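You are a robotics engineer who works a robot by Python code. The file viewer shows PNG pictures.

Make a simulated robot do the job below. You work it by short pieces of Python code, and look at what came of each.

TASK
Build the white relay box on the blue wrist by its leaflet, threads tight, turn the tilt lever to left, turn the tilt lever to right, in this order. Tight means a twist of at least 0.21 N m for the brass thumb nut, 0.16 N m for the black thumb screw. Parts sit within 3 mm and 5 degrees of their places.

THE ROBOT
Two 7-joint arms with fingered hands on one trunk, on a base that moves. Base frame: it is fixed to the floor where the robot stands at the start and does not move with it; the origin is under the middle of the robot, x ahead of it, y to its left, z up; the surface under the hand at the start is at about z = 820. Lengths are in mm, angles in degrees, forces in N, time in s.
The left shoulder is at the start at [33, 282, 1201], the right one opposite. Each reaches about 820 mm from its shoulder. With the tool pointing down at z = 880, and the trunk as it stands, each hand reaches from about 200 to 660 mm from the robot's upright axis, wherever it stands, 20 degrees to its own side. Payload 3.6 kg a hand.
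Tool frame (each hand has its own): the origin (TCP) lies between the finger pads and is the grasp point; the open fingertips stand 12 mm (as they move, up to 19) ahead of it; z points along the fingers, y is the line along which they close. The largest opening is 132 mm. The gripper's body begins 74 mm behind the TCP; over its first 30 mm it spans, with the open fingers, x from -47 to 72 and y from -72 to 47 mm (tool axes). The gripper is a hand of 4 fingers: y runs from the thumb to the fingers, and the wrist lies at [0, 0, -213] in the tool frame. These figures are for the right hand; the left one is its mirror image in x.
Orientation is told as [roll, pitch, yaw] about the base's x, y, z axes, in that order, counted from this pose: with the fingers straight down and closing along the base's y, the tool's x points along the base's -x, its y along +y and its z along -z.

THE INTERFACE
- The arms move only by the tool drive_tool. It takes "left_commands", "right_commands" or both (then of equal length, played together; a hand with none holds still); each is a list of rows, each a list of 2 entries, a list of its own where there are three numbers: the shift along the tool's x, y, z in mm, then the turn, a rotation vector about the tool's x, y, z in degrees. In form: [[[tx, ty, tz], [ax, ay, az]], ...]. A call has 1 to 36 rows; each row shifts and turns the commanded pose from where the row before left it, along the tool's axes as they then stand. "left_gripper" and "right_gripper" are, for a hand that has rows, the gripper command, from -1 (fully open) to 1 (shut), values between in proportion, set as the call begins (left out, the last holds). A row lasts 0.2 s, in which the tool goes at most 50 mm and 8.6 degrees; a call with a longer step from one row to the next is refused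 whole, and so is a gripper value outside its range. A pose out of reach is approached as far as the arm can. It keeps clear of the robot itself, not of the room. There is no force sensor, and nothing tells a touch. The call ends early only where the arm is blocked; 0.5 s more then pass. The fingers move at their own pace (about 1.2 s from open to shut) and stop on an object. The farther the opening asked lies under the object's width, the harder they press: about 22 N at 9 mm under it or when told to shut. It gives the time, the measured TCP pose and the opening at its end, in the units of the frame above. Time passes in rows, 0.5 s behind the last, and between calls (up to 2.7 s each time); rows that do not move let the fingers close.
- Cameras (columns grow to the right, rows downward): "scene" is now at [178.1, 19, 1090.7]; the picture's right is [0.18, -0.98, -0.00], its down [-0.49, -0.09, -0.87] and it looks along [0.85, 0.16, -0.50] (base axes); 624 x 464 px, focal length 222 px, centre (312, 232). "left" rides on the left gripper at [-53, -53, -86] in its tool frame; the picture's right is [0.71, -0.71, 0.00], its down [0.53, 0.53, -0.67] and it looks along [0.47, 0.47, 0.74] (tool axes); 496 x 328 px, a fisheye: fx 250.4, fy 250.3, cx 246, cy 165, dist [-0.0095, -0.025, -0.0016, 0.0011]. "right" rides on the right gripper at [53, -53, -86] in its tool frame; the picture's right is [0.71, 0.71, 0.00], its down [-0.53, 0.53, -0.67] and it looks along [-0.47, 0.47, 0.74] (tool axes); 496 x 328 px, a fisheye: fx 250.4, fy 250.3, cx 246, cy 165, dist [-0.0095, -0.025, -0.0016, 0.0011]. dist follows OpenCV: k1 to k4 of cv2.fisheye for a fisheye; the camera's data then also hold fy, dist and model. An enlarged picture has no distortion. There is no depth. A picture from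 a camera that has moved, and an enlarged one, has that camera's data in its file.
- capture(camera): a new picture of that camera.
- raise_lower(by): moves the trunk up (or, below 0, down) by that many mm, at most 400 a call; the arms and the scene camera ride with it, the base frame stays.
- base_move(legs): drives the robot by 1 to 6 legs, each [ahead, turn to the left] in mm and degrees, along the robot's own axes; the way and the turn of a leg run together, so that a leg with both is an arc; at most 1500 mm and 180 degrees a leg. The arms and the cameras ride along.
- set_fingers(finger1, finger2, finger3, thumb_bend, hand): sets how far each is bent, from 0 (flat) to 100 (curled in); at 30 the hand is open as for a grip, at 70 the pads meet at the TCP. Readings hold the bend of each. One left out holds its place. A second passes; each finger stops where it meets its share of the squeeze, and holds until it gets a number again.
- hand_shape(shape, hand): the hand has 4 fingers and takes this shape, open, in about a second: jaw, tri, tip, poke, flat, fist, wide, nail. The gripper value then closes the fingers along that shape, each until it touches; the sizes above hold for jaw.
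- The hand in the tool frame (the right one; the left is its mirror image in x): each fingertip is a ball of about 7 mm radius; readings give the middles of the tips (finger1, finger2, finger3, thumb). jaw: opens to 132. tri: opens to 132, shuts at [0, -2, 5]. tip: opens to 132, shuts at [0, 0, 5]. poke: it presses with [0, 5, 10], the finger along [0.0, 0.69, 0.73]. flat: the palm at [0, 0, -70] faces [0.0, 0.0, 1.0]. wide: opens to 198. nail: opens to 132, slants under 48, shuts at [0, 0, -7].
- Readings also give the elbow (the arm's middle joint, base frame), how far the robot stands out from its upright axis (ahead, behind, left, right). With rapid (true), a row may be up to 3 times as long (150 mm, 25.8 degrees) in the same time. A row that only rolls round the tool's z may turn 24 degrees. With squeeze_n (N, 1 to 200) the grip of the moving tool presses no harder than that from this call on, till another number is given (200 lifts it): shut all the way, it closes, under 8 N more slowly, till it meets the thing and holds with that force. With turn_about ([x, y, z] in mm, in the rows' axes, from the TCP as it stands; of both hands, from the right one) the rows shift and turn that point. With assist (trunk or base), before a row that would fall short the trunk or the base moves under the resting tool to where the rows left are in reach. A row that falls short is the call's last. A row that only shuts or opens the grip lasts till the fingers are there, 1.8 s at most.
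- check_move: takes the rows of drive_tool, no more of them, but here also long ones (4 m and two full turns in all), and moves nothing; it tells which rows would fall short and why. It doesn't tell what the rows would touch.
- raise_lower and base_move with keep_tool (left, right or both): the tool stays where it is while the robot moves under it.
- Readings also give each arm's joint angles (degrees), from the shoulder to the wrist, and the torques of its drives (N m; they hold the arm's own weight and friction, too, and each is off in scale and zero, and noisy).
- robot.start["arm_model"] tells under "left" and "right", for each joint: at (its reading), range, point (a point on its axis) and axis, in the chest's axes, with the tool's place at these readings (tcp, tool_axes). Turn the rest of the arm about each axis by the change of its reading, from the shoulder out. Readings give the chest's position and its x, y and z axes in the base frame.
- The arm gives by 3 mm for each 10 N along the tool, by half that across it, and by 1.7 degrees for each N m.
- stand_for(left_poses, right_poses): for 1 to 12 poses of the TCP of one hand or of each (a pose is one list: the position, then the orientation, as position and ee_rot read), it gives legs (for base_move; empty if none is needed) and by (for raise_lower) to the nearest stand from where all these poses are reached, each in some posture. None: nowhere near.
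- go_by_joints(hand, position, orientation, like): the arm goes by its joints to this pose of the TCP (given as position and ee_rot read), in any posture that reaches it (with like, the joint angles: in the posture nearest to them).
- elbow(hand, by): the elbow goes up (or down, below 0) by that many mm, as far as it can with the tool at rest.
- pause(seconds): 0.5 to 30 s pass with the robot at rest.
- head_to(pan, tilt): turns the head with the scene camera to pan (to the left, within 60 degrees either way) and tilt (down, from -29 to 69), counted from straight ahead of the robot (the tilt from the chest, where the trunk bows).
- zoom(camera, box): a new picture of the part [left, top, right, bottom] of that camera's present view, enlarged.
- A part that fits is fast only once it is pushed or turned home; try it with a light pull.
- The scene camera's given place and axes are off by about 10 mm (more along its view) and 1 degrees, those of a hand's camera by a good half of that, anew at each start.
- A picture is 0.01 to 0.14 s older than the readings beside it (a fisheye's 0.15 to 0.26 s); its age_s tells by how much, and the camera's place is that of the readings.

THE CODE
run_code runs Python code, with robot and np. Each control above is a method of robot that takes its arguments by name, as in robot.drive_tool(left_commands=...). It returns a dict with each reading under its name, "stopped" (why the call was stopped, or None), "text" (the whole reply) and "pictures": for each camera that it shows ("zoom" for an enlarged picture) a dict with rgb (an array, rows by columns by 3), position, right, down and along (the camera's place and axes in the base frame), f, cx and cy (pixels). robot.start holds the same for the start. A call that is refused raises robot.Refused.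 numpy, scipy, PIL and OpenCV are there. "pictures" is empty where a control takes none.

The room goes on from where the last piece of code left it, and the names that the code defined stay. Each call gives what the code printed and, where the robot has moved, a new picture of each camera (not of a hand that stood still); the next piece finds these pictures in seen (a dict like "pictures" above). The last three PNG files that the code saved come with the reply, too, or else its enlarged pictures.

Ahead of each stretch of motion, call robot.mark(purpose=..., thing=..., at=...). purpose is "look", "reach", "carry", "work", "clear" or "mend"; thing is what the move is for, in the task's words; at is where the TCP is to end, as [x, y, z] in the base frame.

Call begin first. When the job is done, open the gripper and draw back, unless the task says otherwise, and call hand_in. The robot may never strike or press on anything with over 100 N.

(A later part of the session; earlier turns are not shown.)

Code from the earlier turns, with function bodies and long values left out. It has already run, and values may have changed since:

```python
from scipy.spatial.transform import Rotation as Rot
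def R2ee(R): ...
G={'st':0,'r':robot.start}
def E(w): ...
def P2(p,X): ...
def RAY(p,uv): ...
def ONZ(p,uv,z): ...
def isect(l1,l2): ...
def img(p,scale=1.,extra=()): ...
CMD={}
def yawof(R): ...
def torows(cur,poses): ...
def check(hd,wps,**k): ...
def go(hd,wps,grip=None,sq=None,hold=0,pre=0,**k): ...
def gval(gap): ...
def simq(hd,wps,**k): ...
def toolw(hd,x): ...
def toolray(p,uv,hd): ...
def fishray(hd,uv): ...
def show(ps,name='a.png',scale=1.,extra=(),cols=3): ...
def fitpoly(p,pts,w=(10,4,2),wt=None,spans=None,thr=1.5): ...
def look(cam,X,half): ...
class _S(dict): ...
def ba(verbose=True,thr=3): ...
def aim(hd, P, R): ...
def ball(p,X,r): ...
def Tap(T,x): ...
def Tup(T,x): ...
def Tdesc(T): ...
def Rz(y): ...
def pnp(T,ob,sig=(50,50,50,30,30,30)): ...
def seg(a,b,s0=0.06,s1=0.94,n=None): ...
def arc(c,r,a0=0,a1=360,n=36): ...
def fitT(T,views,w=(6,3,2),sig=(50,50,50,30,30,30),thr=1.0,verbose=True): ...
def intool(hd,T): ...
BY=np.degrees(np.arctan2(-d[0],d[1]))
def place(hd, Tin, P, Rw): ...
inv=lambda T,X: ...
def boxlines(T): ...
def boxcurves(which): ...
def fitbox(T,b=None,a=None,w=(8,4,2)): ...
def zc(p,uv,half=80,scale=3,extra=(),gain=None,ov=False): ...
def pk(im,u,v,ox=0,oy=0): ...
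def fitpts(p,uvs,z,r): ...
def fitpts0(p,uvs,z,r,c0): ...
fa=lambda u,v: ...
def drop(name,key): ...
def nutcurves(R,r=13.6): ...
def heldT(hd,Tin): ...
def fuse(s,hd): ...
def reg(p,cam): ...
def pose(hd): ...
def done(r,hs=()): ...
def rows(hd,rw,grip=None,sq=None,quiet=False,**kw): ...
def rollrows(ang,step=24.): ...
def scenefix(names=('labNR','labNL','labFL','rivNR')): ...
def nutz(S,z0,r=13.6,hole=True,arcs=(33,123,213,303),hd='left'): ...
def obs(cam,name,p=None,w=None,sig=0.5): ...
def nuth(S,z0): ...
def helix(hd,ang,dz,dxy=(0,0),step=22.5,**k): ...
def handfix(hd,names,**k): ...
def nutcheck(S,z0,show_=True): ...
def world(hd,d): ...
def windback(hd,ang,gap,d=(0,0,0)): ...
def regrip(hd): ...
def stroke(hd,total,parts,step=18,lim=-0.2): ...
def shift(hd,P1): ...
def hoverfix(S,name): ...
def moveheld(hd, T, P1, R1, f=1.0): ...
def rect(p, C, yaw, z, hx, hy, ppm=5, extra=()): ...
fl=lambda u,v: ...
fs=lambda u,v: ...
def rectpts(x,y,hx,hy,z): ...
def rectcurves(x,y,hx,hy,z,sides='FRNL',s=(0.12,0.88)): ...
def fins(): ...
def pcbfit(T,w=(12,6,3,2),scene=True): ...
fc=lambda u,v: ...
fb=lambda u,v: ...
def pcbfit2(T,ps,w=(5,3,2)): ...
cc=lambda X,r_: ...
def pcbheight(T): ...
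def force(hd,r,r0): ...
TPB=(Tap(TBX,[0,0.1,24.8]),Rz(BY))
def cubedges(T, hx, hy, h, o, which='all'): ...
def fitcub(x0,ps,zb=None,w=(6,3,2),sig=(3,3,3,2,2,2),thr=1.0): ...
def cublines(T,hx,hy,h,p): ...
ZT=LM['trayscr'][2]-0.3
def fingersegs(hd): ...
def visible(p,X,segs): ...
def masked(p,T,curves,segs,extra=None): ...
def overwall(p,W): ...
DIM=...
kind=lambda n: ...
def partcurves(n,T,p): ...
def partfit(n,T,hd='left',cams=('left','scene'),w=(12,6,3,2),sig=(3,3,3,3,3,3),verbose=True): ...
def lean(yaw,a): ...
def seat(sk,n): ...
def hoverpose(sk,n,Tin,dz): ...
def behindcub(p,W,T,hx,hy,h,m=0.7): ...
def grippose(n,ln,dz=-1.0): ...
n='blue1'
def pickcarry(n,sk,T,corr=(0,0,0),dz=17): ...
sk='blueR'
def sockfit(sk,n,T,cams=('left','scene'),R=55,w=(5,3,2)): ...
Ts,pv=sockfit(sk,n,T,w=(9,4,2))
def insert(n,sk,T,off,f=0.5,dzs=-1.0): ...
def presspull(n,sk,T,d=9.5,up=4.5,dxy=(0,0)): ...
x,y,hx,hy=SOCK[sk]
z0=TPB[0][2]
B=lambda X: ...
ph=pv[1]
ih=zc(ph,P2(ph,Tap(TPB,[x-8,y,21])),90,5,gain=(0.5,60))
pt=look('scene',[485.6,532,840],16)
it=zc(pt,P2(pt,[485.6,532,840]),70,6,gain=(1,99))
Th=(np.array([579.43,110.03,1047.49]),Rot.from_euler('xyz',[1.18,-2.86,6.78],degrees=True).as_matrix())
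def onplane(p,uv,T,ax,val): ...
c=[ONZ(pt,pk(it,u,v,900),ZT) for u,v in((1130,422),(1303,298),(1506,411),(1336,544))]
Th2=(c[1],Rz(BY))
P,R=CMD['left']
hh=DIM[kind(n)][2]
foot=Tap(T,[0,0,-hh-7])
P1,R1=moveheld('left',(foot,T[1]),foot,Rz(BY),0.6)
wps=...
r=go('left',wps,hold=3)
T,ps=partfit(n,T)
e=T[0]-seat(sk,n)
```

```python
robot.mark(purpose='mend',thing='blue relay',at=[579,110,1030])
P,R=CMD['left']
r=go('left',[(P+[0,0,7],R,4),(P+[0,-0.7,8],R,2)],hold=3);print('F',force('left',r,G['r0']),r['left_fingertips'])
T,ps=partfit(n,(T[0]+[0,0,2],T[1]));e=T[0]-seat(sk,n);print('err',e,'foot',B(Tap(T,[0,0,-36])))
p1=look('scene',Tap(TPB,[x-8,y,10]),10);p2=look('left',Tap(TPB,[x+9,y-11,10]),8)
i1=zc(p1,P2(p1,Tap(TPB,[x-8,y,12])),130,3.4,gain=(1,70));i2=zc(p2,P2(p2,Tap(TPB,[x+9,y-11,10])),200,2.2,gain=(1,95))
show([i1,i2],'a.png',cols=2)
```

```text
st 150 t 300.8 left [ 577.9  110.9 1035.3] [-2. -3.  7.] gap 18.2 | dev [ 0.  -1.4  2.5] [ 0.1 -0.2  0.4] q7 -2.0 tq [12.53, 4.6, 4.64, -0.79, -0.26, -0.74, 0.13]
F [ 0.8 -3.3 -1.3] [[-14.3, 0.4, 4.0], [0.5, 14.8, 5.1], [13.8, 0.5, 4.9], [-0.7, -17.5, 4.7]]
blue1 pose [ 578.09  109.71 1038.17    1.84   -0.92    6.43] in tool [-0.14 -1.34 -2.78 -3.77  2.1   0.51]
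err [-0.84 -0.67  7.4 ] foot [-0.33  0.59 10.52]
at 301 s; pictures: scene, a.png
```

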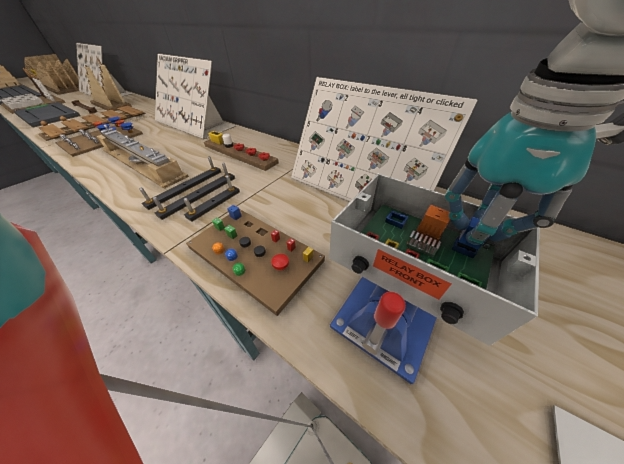

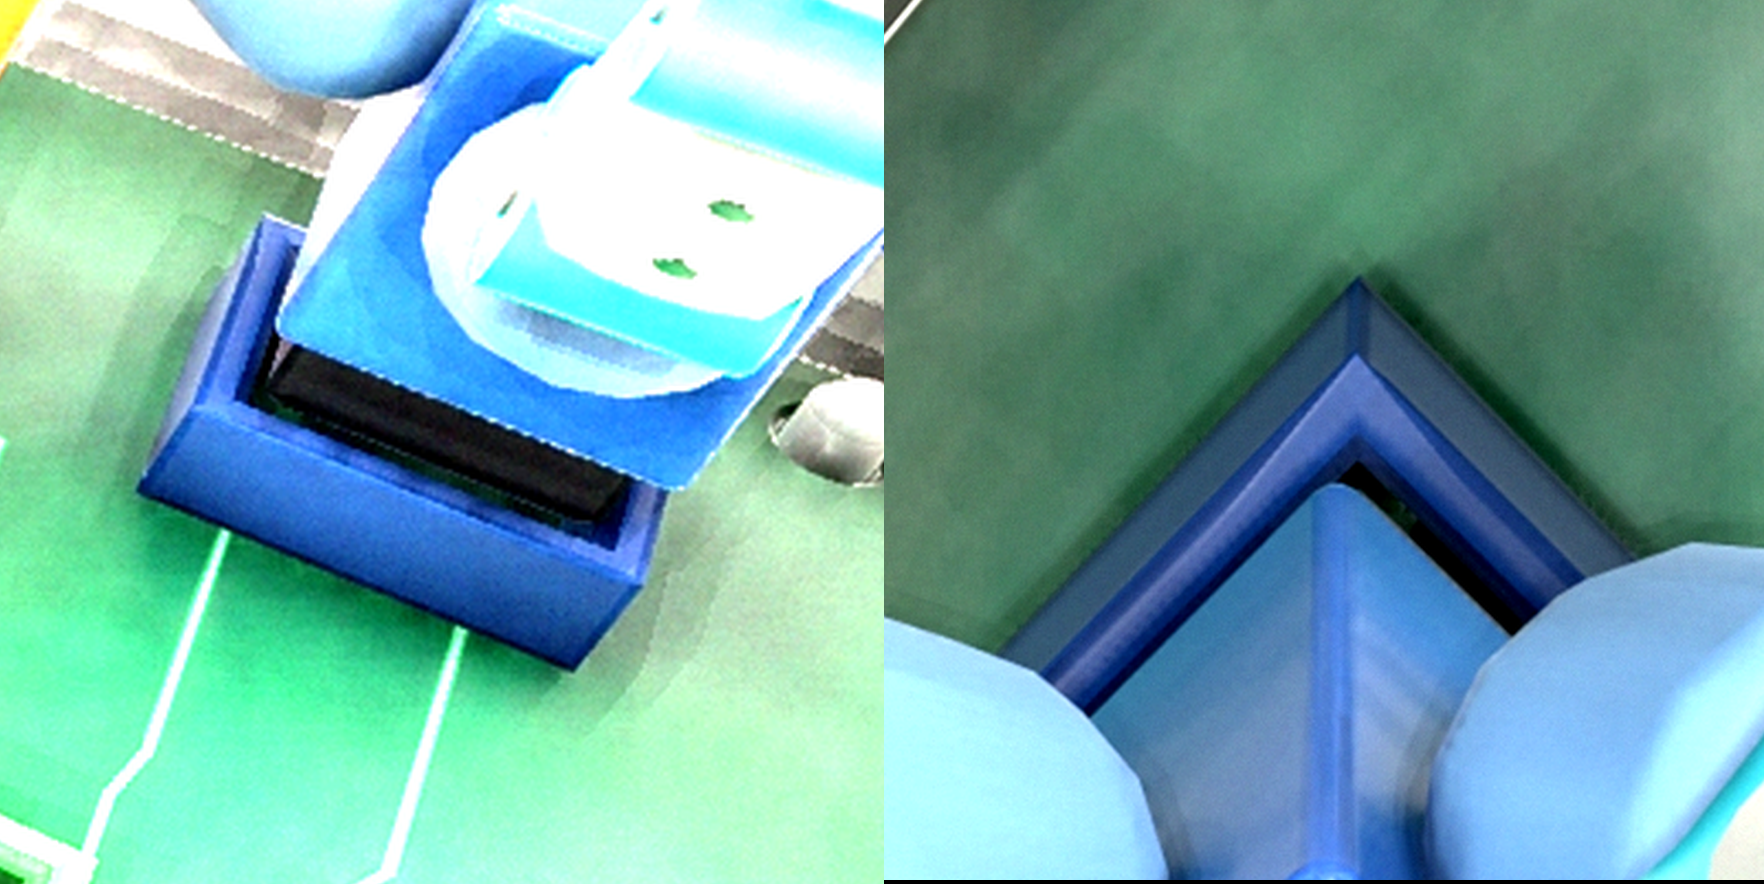

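```python
P,R=CMD['left'];foot=Tap(T,[0,0,-36]);Tin=intool('left',T)
P1,R1=moveheld('left',(foot,T[1]),foot+[0.1,-0.6,0],Rz(BY),0.9);print(P1-P,R2ee(R1))
r=go('left',[(P1,R1,1),(P1+[0,0,-8.5],R1,2.5)],hold=3);print('F',force('left',r,G['r0']))
T,ps=partfit(n,heldT('left',Tin));e=T[0]-seat(sk,n);print('err',e,'foot',B(Tap(T,[0,0,-36])))
p1=look('scene',Tap(TPB,[x-8,y,10]),10);p2=look('left',Tap(TPB,[x+9,y-11,10]),8)
i1=zc(p1,P2(p1,Tap(TPB,[x-8,y,12])),130,3.4,gain=(1,70));i2=zc(p2,P2(p2,Tap(TPB,[x+9,y-11,10])),200,2.2,gain=(1,95))
show([i1,i2],'a.png',cols=2)
```

```text
[ 0.46  0.4  -0.01] [-3.68 -2.    6.96]
st 151 t 303.1 left [ 579.6  111.4 1034.4] [-3.3 -2.1  7.3] gap 18.4 | dev [ 1.3 -1.3 10.1] [ 0.4 -0.1  0.3] q7 -3.4 tq [7.74, 1.58, 2.04, -0.05, -0.03, -1.38, 0.23]
F [  0.8  -7.2 -14.6]
blue1 pose [ 579.46  110.24 1036.95    0.91    0.52    7.18] in tool [ 0.22 -1.25 -2.45 -4.18  2.66 -0.06]
err [ 0.53 -0.13  6.18] foot [0.18 0.37 9.29]
at 303 s; pictures: scene, a.png
```

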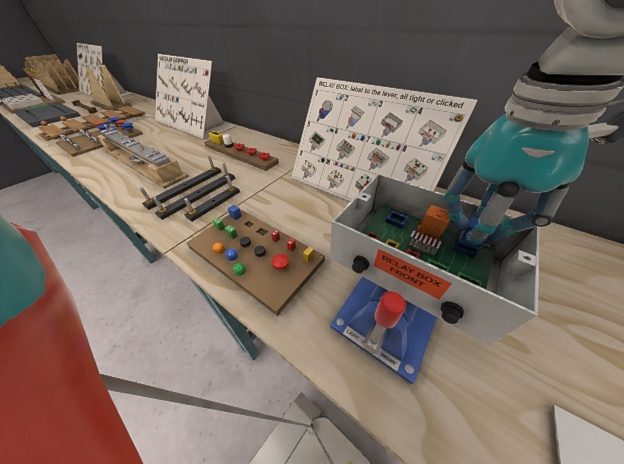

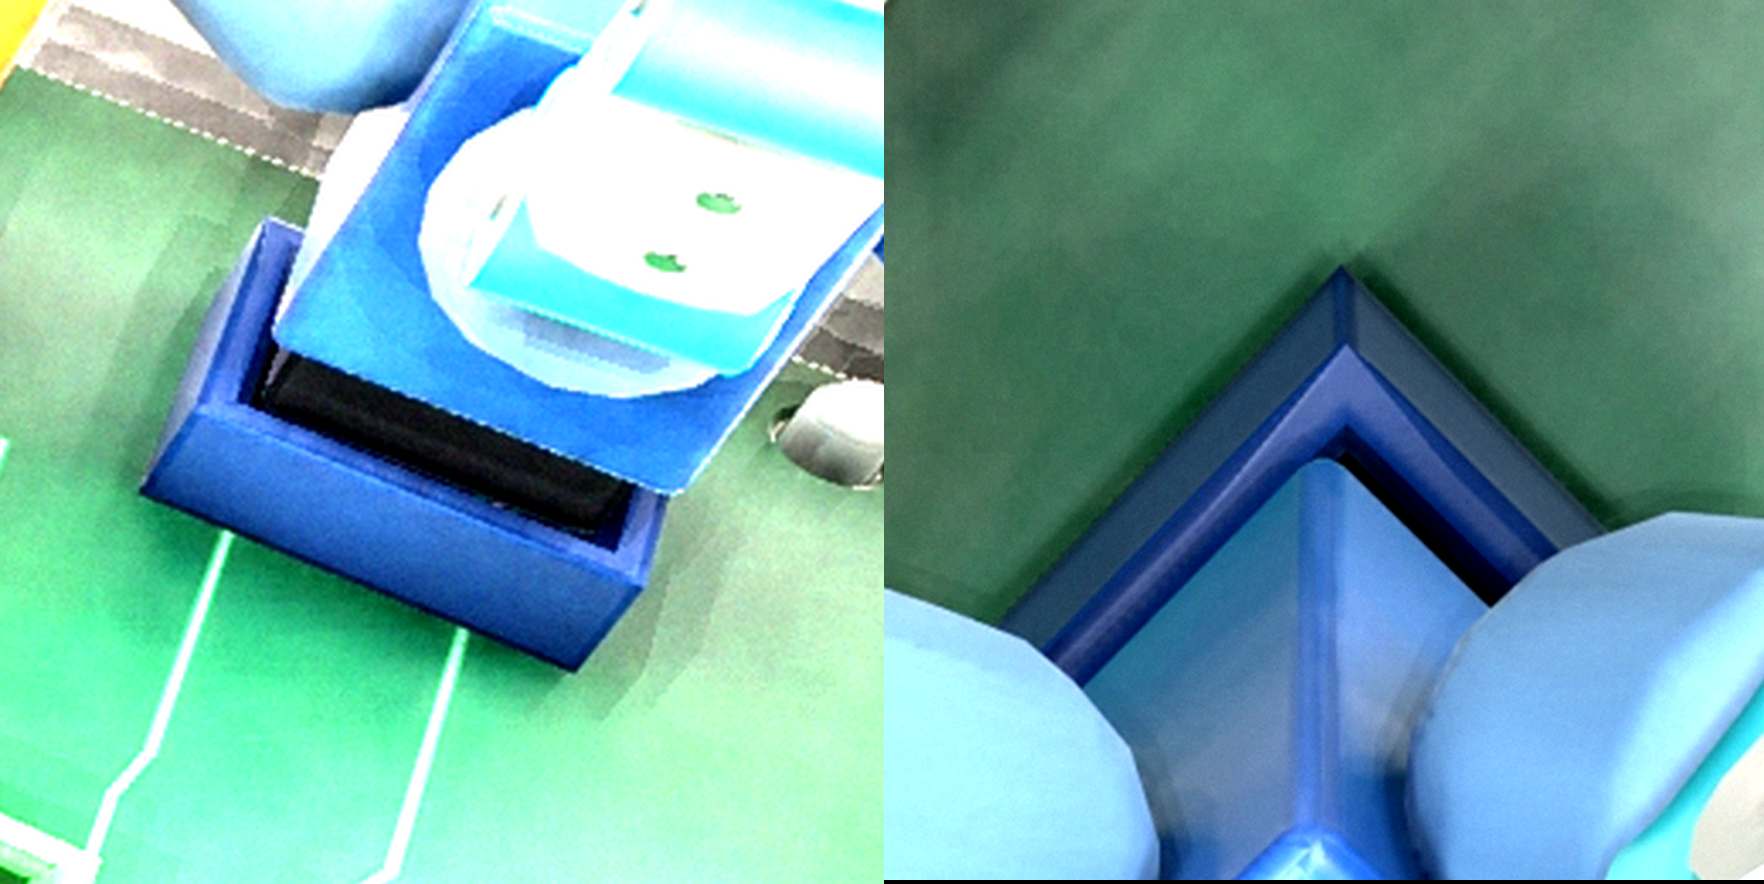

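```python
P,R=CMD['left'];Tin=intool('left',T)
R1=Rz(BY)@E([0.7,-1.0,0])@Rz(-BY)@R
r=go('left',[(P+[-0.6,0,5.5],R1,3),(P+[-1.9,-0.4,5],R1,1),(P+[-1.9,-0.4,0],R1,2.5)],hold=3);print('F',force('left',r,G['r0']))
T,ps=partfit(n,heldT('left',Tin));e=T[0]-seat(sk,n);print('err',e,'foot',B(Tap(T,[0,0,-36])))
p1=look('scene',Tap(TPB,[x-8,y,10]),10);p2=look('left',Tap(TPB,[x+9,y-11,10]),8)
i1=zc(p1,P2(p1,Tap(TPB,[x-8,y,12])),130,3.4,gain=(1,70));i2=zc(p2,P2(p2,Tap(TPB,[x+9,y-11,10])),200,2.2,gain=(1,95))
show([i1,i2],'a.png',cols=2)
```

```text
st 152 t 305.6 left [ 578.7  111.3 1033.4] [-2.6 -3.   7. ] gap 18.4 | dev [ 2.2 -1.   9. ] [0.4 0.1 0.1] q7 -2.2 tq [8.2, 1.3, 2.54, 0.18, 0.1, -1.46, 0.23]
F [  0.1  -7.5 -13.2]
blue1 pose [ 578.8   110.11 1036.55    0.64   -0.65    6.65] in tool [-0.16 -1.35 -3.11 -3.21  2.36  0.28]
err [-0.13 -0.27  5.78] foot [0.24 0.15 8.89]
at 306 s; pictures: scene, a.png
```

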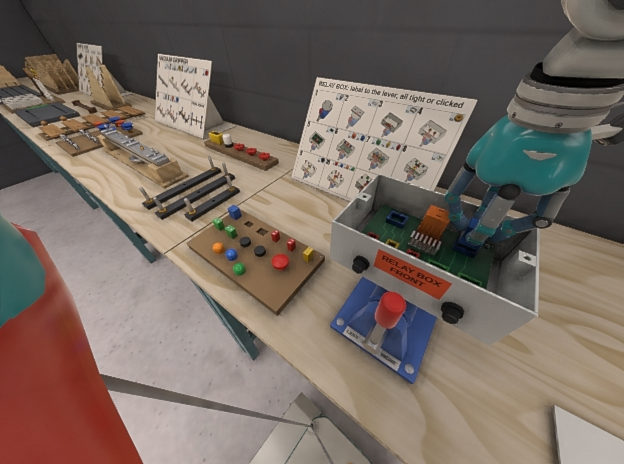

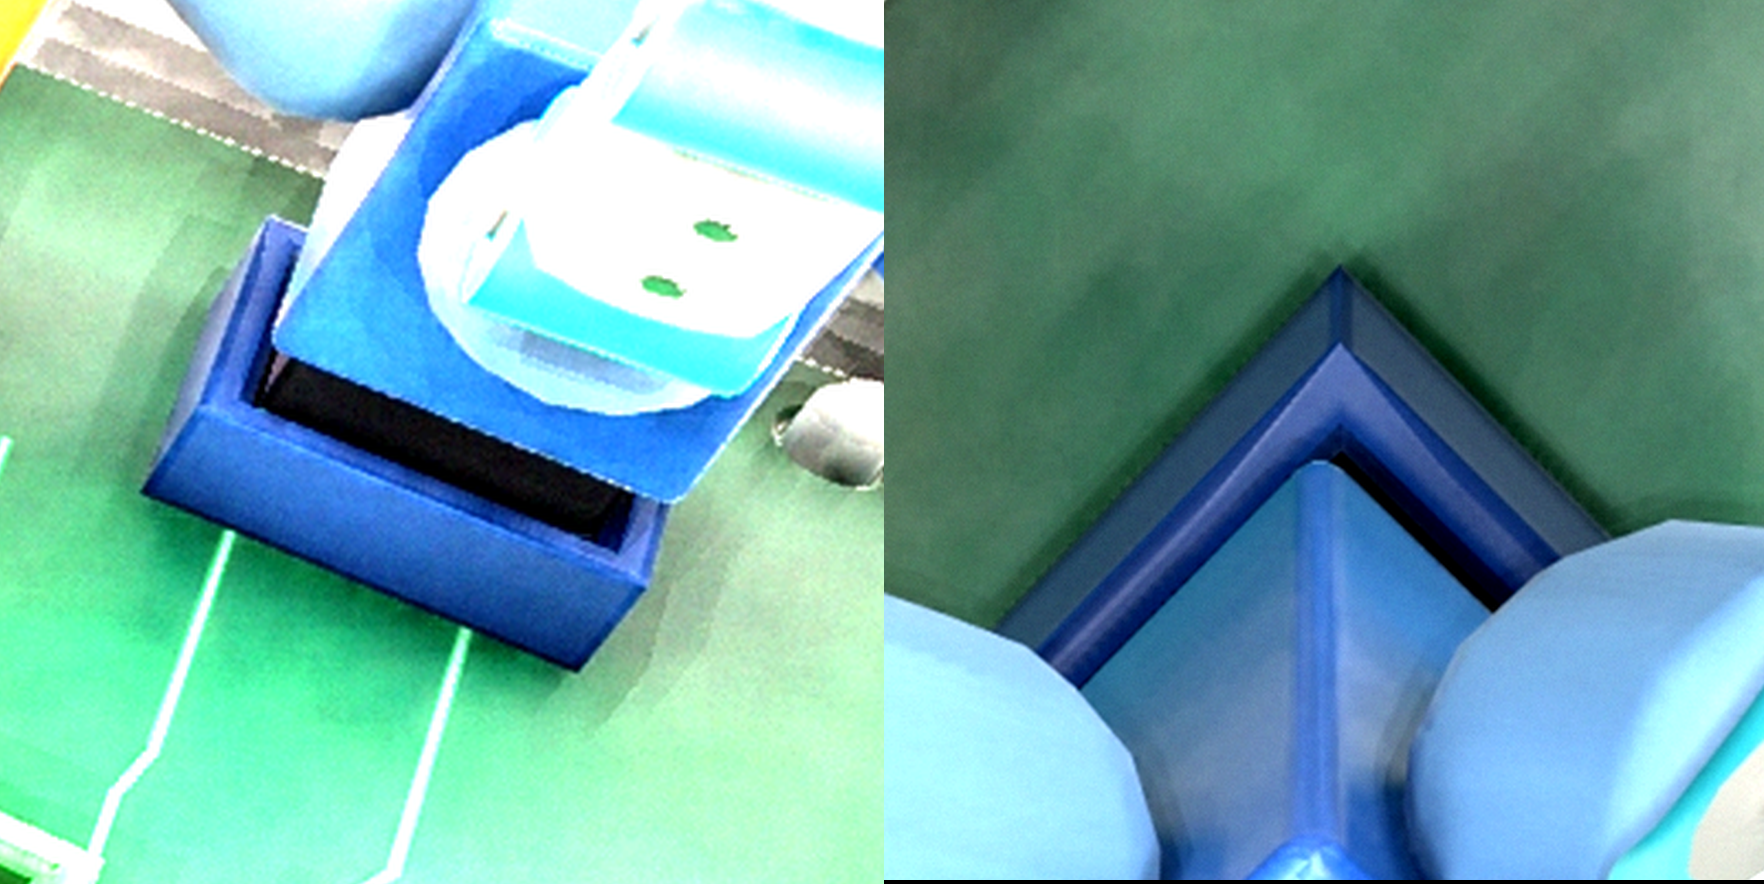

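```python
P,R=CMD['left'];Tin=intool('left',T)
r=go('left',[(P+[0,0,7.5],R,4)],hold=3);print('F',force('left',r,G['r0']))
T,ps=partfit(n,heldT('left',Tin));e=T[0]-seat(sk,n);print('err',e,'foot',B(Tap(T,[0,0,-36])))
p1=look('scene',Tap(TPB,[x-8,y,10]),10);p2=look('left',Tap(TPB,[x+9,y-11,10]),8)
i1=zc(p1,P2(p1,Tap(TPB,[x-8,y,12])),130,3.4,gain=(1,70));i2=zc(p2,P2(p2,Tap(TPB,[x+9,y-11,10])),200,2.2,gain=(1,95))
show([i1,i2],'a.png',cols=2)
```

```text
st 153 t 307.1 left [ 577.3  111.  1035.9] [-2.9 -2.8  7.2] gap 18.4 | dev [ 0.9 -1.3  4. ] [0.  0.2 0.3] q7 -1.8 tq [12.07, 4.35, 4.78, 0.14, 0.01, -1.05, 0.11]
F [-0.3 -4.4 -1.7]
blue1 pose [ 577.02  109.99 1038.18    0.88   -2.08    7.23] in tool [ 0.31 -1.05 -2.24 -3.82  0.71 -0.05]
err [-1.91 -0.38  7.41] foot [-0.63  0.4  10.54]
at 307 s; pictures: scene, a.png
```

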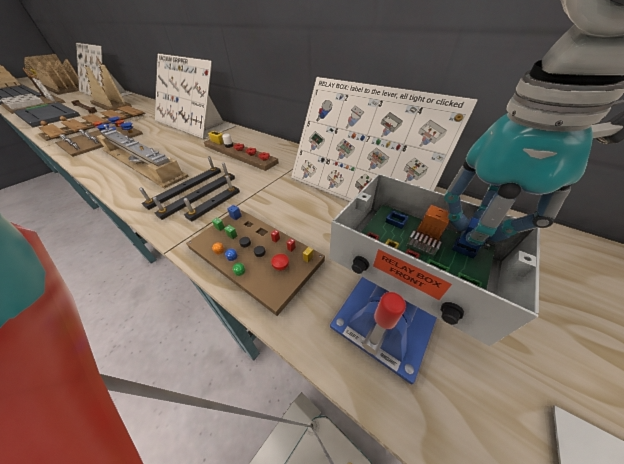

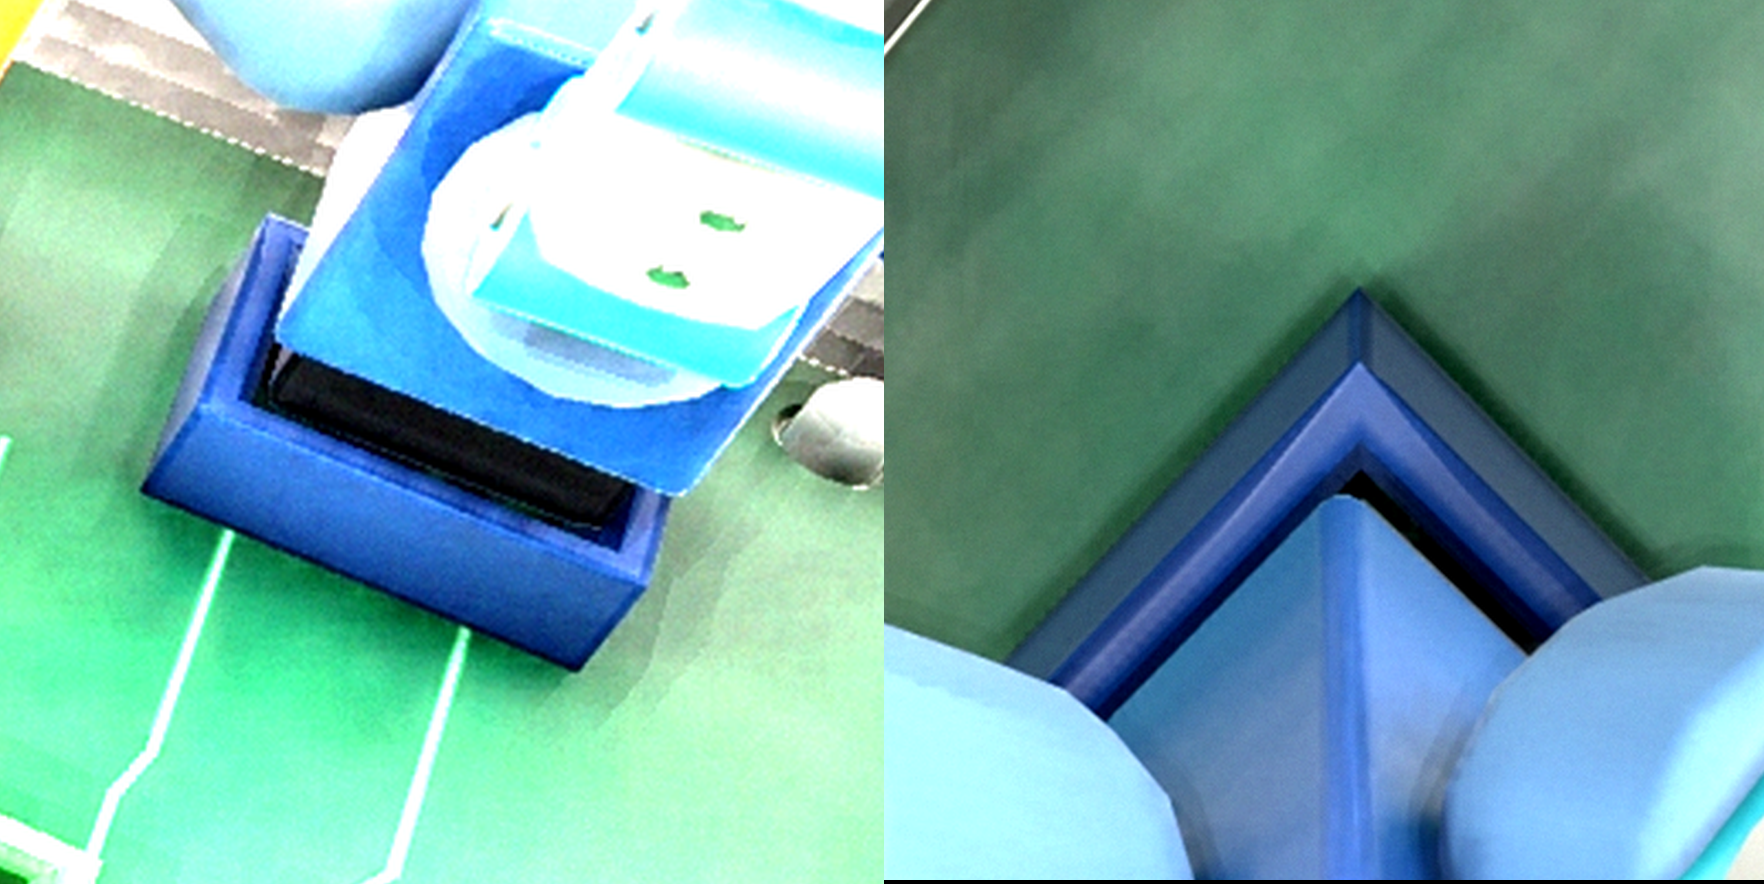

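```python
def relpick(L_sock,L_far,L_right,S_NL,S_NR,S_bNL,S_bNR):
    sL=B(ONZ(p2,pk(i2,*L_sock,884),z0+9))[:2]-[10.65,-13.25]
    sS=(B(ONZ(p1,pk(i1,*S_NL),z0+9))+B(ONZ(p1,pk(i1,*S_NR),z0+9)))[:2]/2-[-10.65,0]
    c=isect([pk(i2,*u,884) for u in L_far],[pk(i2,*u,884) for u in L_right]);print('cam offsets',sL,sS)
    for h in(14,15,16,17):
        a=B(ONZ(p2,c,z0+h))[:2]-sL-[10.2,-11.67];b=(B(ONZ(p1,pk(i1,*S_bNL),z0+h))+B(ONZ(p1,pk(i1,*S_bNR),z0+h)))[:2]/2-sS+[10.2,0];print(h,'left',a,'scene',b)
relpick((1359,362),((1115,718),(1312,508)),((1365,503),(1528,652)),(203,402),(646,585),(273,341),(684,500))
for h in(9,9.5,10): print(h,B(ONZ(p1,pk(i1,270,400),z0+h)),B(ONZ(p1,pk(i1,603,533),z0+h)))
```

```text
cam offsets [-0.74 -0.41] [ 0.87 -0.21]
14 left [-0.83  0.71] scene [ 2.28 -0.57]
15 left [-0.58  0.44] scene [ 1.05 -0.34]
16 left [-0.34  0.17] scene [-0.18 -0.12]
17 left [-0.1  -0.09] scene [-1.41  0.1 ]
9 [-6.82  9.4   9.  ] [ -6.84 -10.39   9.  ]
9.5 [-7.42  9.48  9.5 ] [ -7.44 -10.26   9.5 ]
10 [-8.03  9.57 10.  ] [ -8.04 -10.13  10.  ]
at 307 s; pictures: none, as the robot has not moved
```

```python
P,R=CMD['left'];Tin=intool('left',T)
r=go('left',[(P+[-0.7,0,-1.5],R,1.5),(P+[-0.7,0,-8],R,2.5)],hold=3);print('F',force('left',r,G['r0']))
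T,ps=partfit(n,heldT('left',Tin));e=T[0]-seat(sk,n);print('err',e,'foot',B(Tap(T,[0,0,-36])))
p1=look('scene',Tap(TPB,[x-8,y,10]),10);p2=look('left',Tap(TPB,[x+9,y-11,10]),8)
i1=zc(p1,P2(p1,Tap(TPB,[x-8,y,12])),130,3.4,gain=(1,70));i2=zc(p2,P2(p2,Tap(TPB,[x+9,y-11,10])),200,2.2,gain=(1,95))
show([i1,i2],'a.png',cols=2)
```

```text
st 154 t 309.2 left [ 577.5  111.1 1034. ] [-2.6 -3.2  7.3] gap 18.6 | dev [ 1.8 -1.2 10.1] [ 0.4 -0.2  0.4] q7 -1.4 tq [8.2, 0.83, 2.57, 0.39, 0.2, -1.49, 0.16]
F [ -0.5  -7.8 -13.1]
blue1 pose [ 577.1   109.9  1036.66    0.4    -2.8     7.58] in tool [ 0.41 -1.25 -2.65 -3.    0.39 -0.28]
err [-1.83 -0.47  5.9 ] foot [-0.12  0.02  9.04]
at 309 s; pictures: scene, a.png
```

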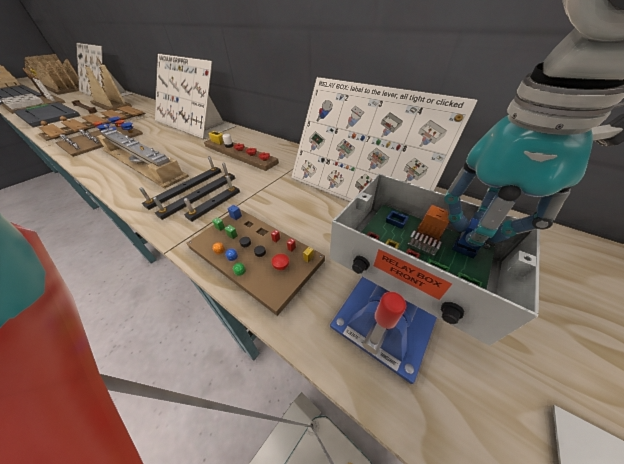

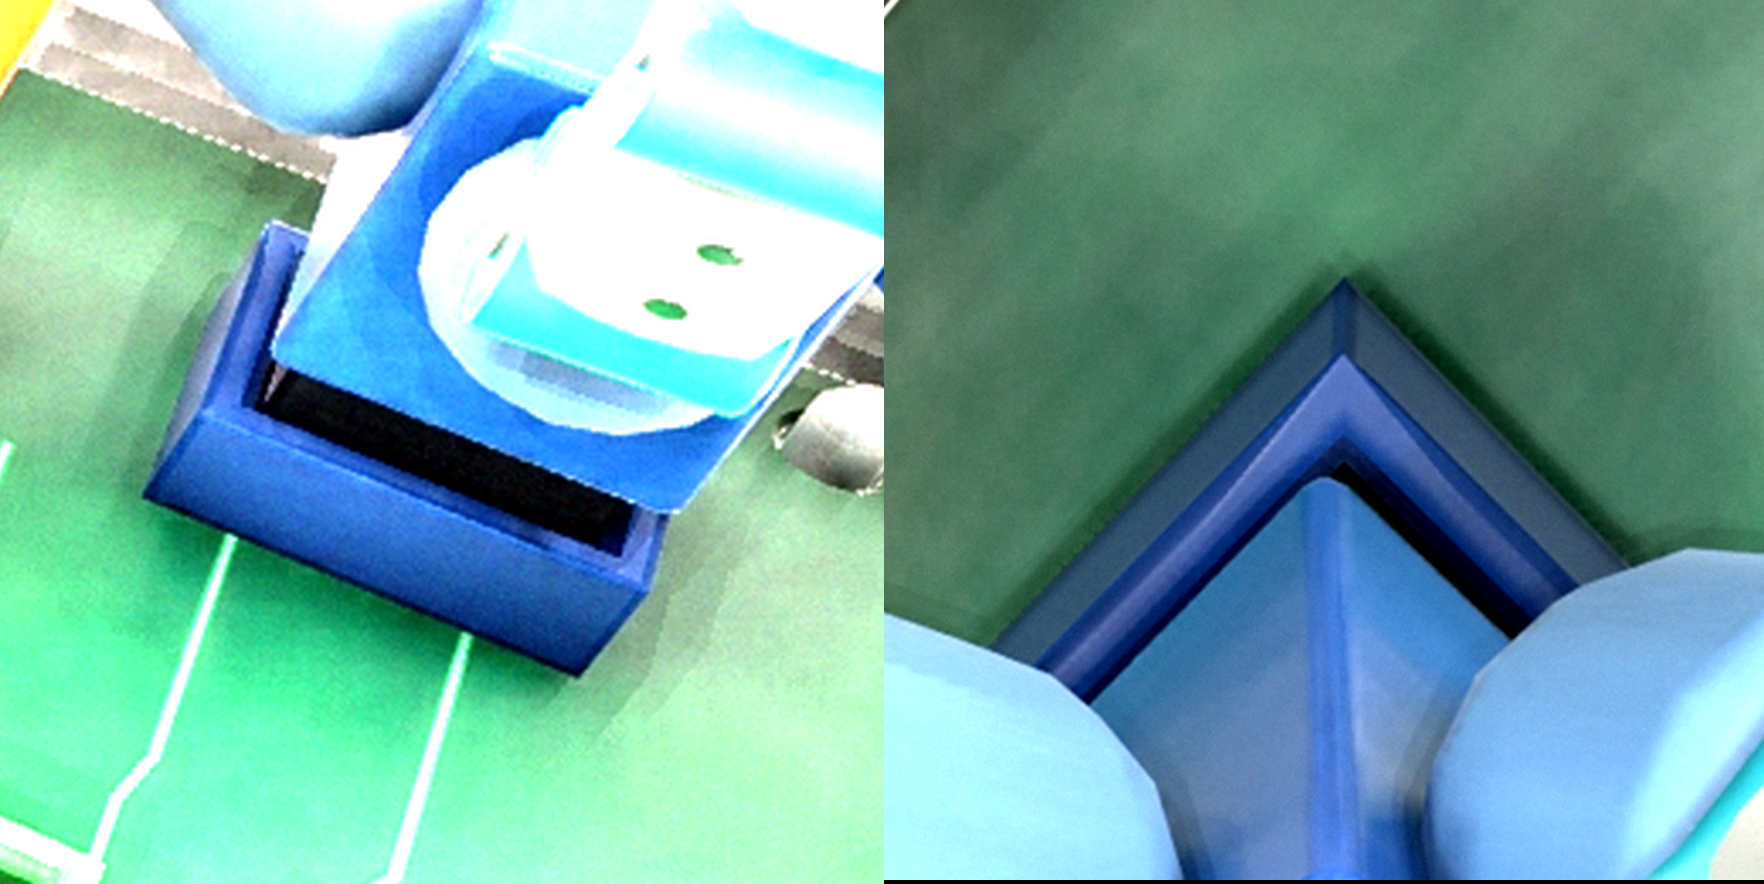

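```python
r=G['r'];print(r['left_elbow'],r['left_joint angles'],r['left_fingertips'],r['left_bend'],r['text'][:1500])
pa=robot.zoom(camera='scene',box=[410,120,610,300])['pictures']['zoom'];pb=robot.capture(camera='left')['pictures']['left'];pc=robot.capture(camera='right')['pictures']['right']
show([img(pa,1.8),img(pb,1.6)],'a.png',cols=2);show([img(pc,2)],'b.png')
pd=robot.zoom(camera='left',box=[120,100,300,260])['pictures']['zoom'];pe=robot.zoom(camera='left',box=[130,10,400,180])['pictures']['zoom'];show([img(pd,1.8),img(pe,1.8)],'c.png',cols=2)
```

```text
[489.2, 368.3, 1375.8] [89.0, 24.2, -98.6, 90.4, -92.5, 61.6, -1.4] [[-12.7, -0.9, 4.0], [0.5, 14.8, 5.1], [13.8, 0.5, 4.9], [-0.6, -16.2, 5.7]] [67.0, 66.0, 66.0, 63.0] time_s: 309.2
left_position: [576.9, 111.2, 1034.8]
left_ee_rot: [-2.6, -3.2, 7.3]
left_finger_gap: 18.6
left_shape: jaw
left_bend: [67.0, 66.0, 66.0, 63.0]
left_fingertips: [[-12.7, -0.9, 4.0], [0.5, 14.8, 5.1], [13.8, 0.5, 4.9], [-0.6, -16.2, 5.7]]
left_joint angles: [89.0, 24.2, -98.6, 90.4, -92.5, 61.6, -1.4]
left_joint torques: [8.2, 0.83, 2.57, 0.39, 0.2, -1.49, 0.16]
left_elbow: [489.2, 368.3, 1375.8]
right_position: [532.1, -94.3, 1219.6]
right_ee_rot: [-0.5, 0.5, -120.9]
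right_finger_gap: 101.6
right_shape: fingers
right_bend: [24.0, 18.0, 24.0, 7.0]
right_fingertips: [[80.5, 1.0, 1.2], [0.3, 85.0, -1.2], [-78.5, -0.8, 0.8], [-0.3, -85.4, -1.2]]
right_joint angles: [77.9, 55.5, -58.5, 120.3, 97.0, -97.7, 115.1]
right_joint torques: [12.55, 3.23, 4.93, -1.0, -0.03, -0.04, -0.08]
right_elbow: [475.4, -378.5, 1386.8]
left joints allow a turn about the tool's z of: [170.0, -170.0]
trunk travel left (down, up): [-634.0, 42.0]
robot x, y, heading: [151.2, 59.6, 3.3]
stands out: [502.0, 259.0, 359.0, 521.0]
chest position: [153.1, 62.7, 1359.1]
chest axes: [[0.9985, 0.0551, -0.0007], [-0.0551, 0.9985, -0.0003], [0.0007, 0.0003, 1.0]]
head pan, tilt: [40.1, 45.1]
shrunk
at 309 s; pictures: a.png, b.png, c.png
```

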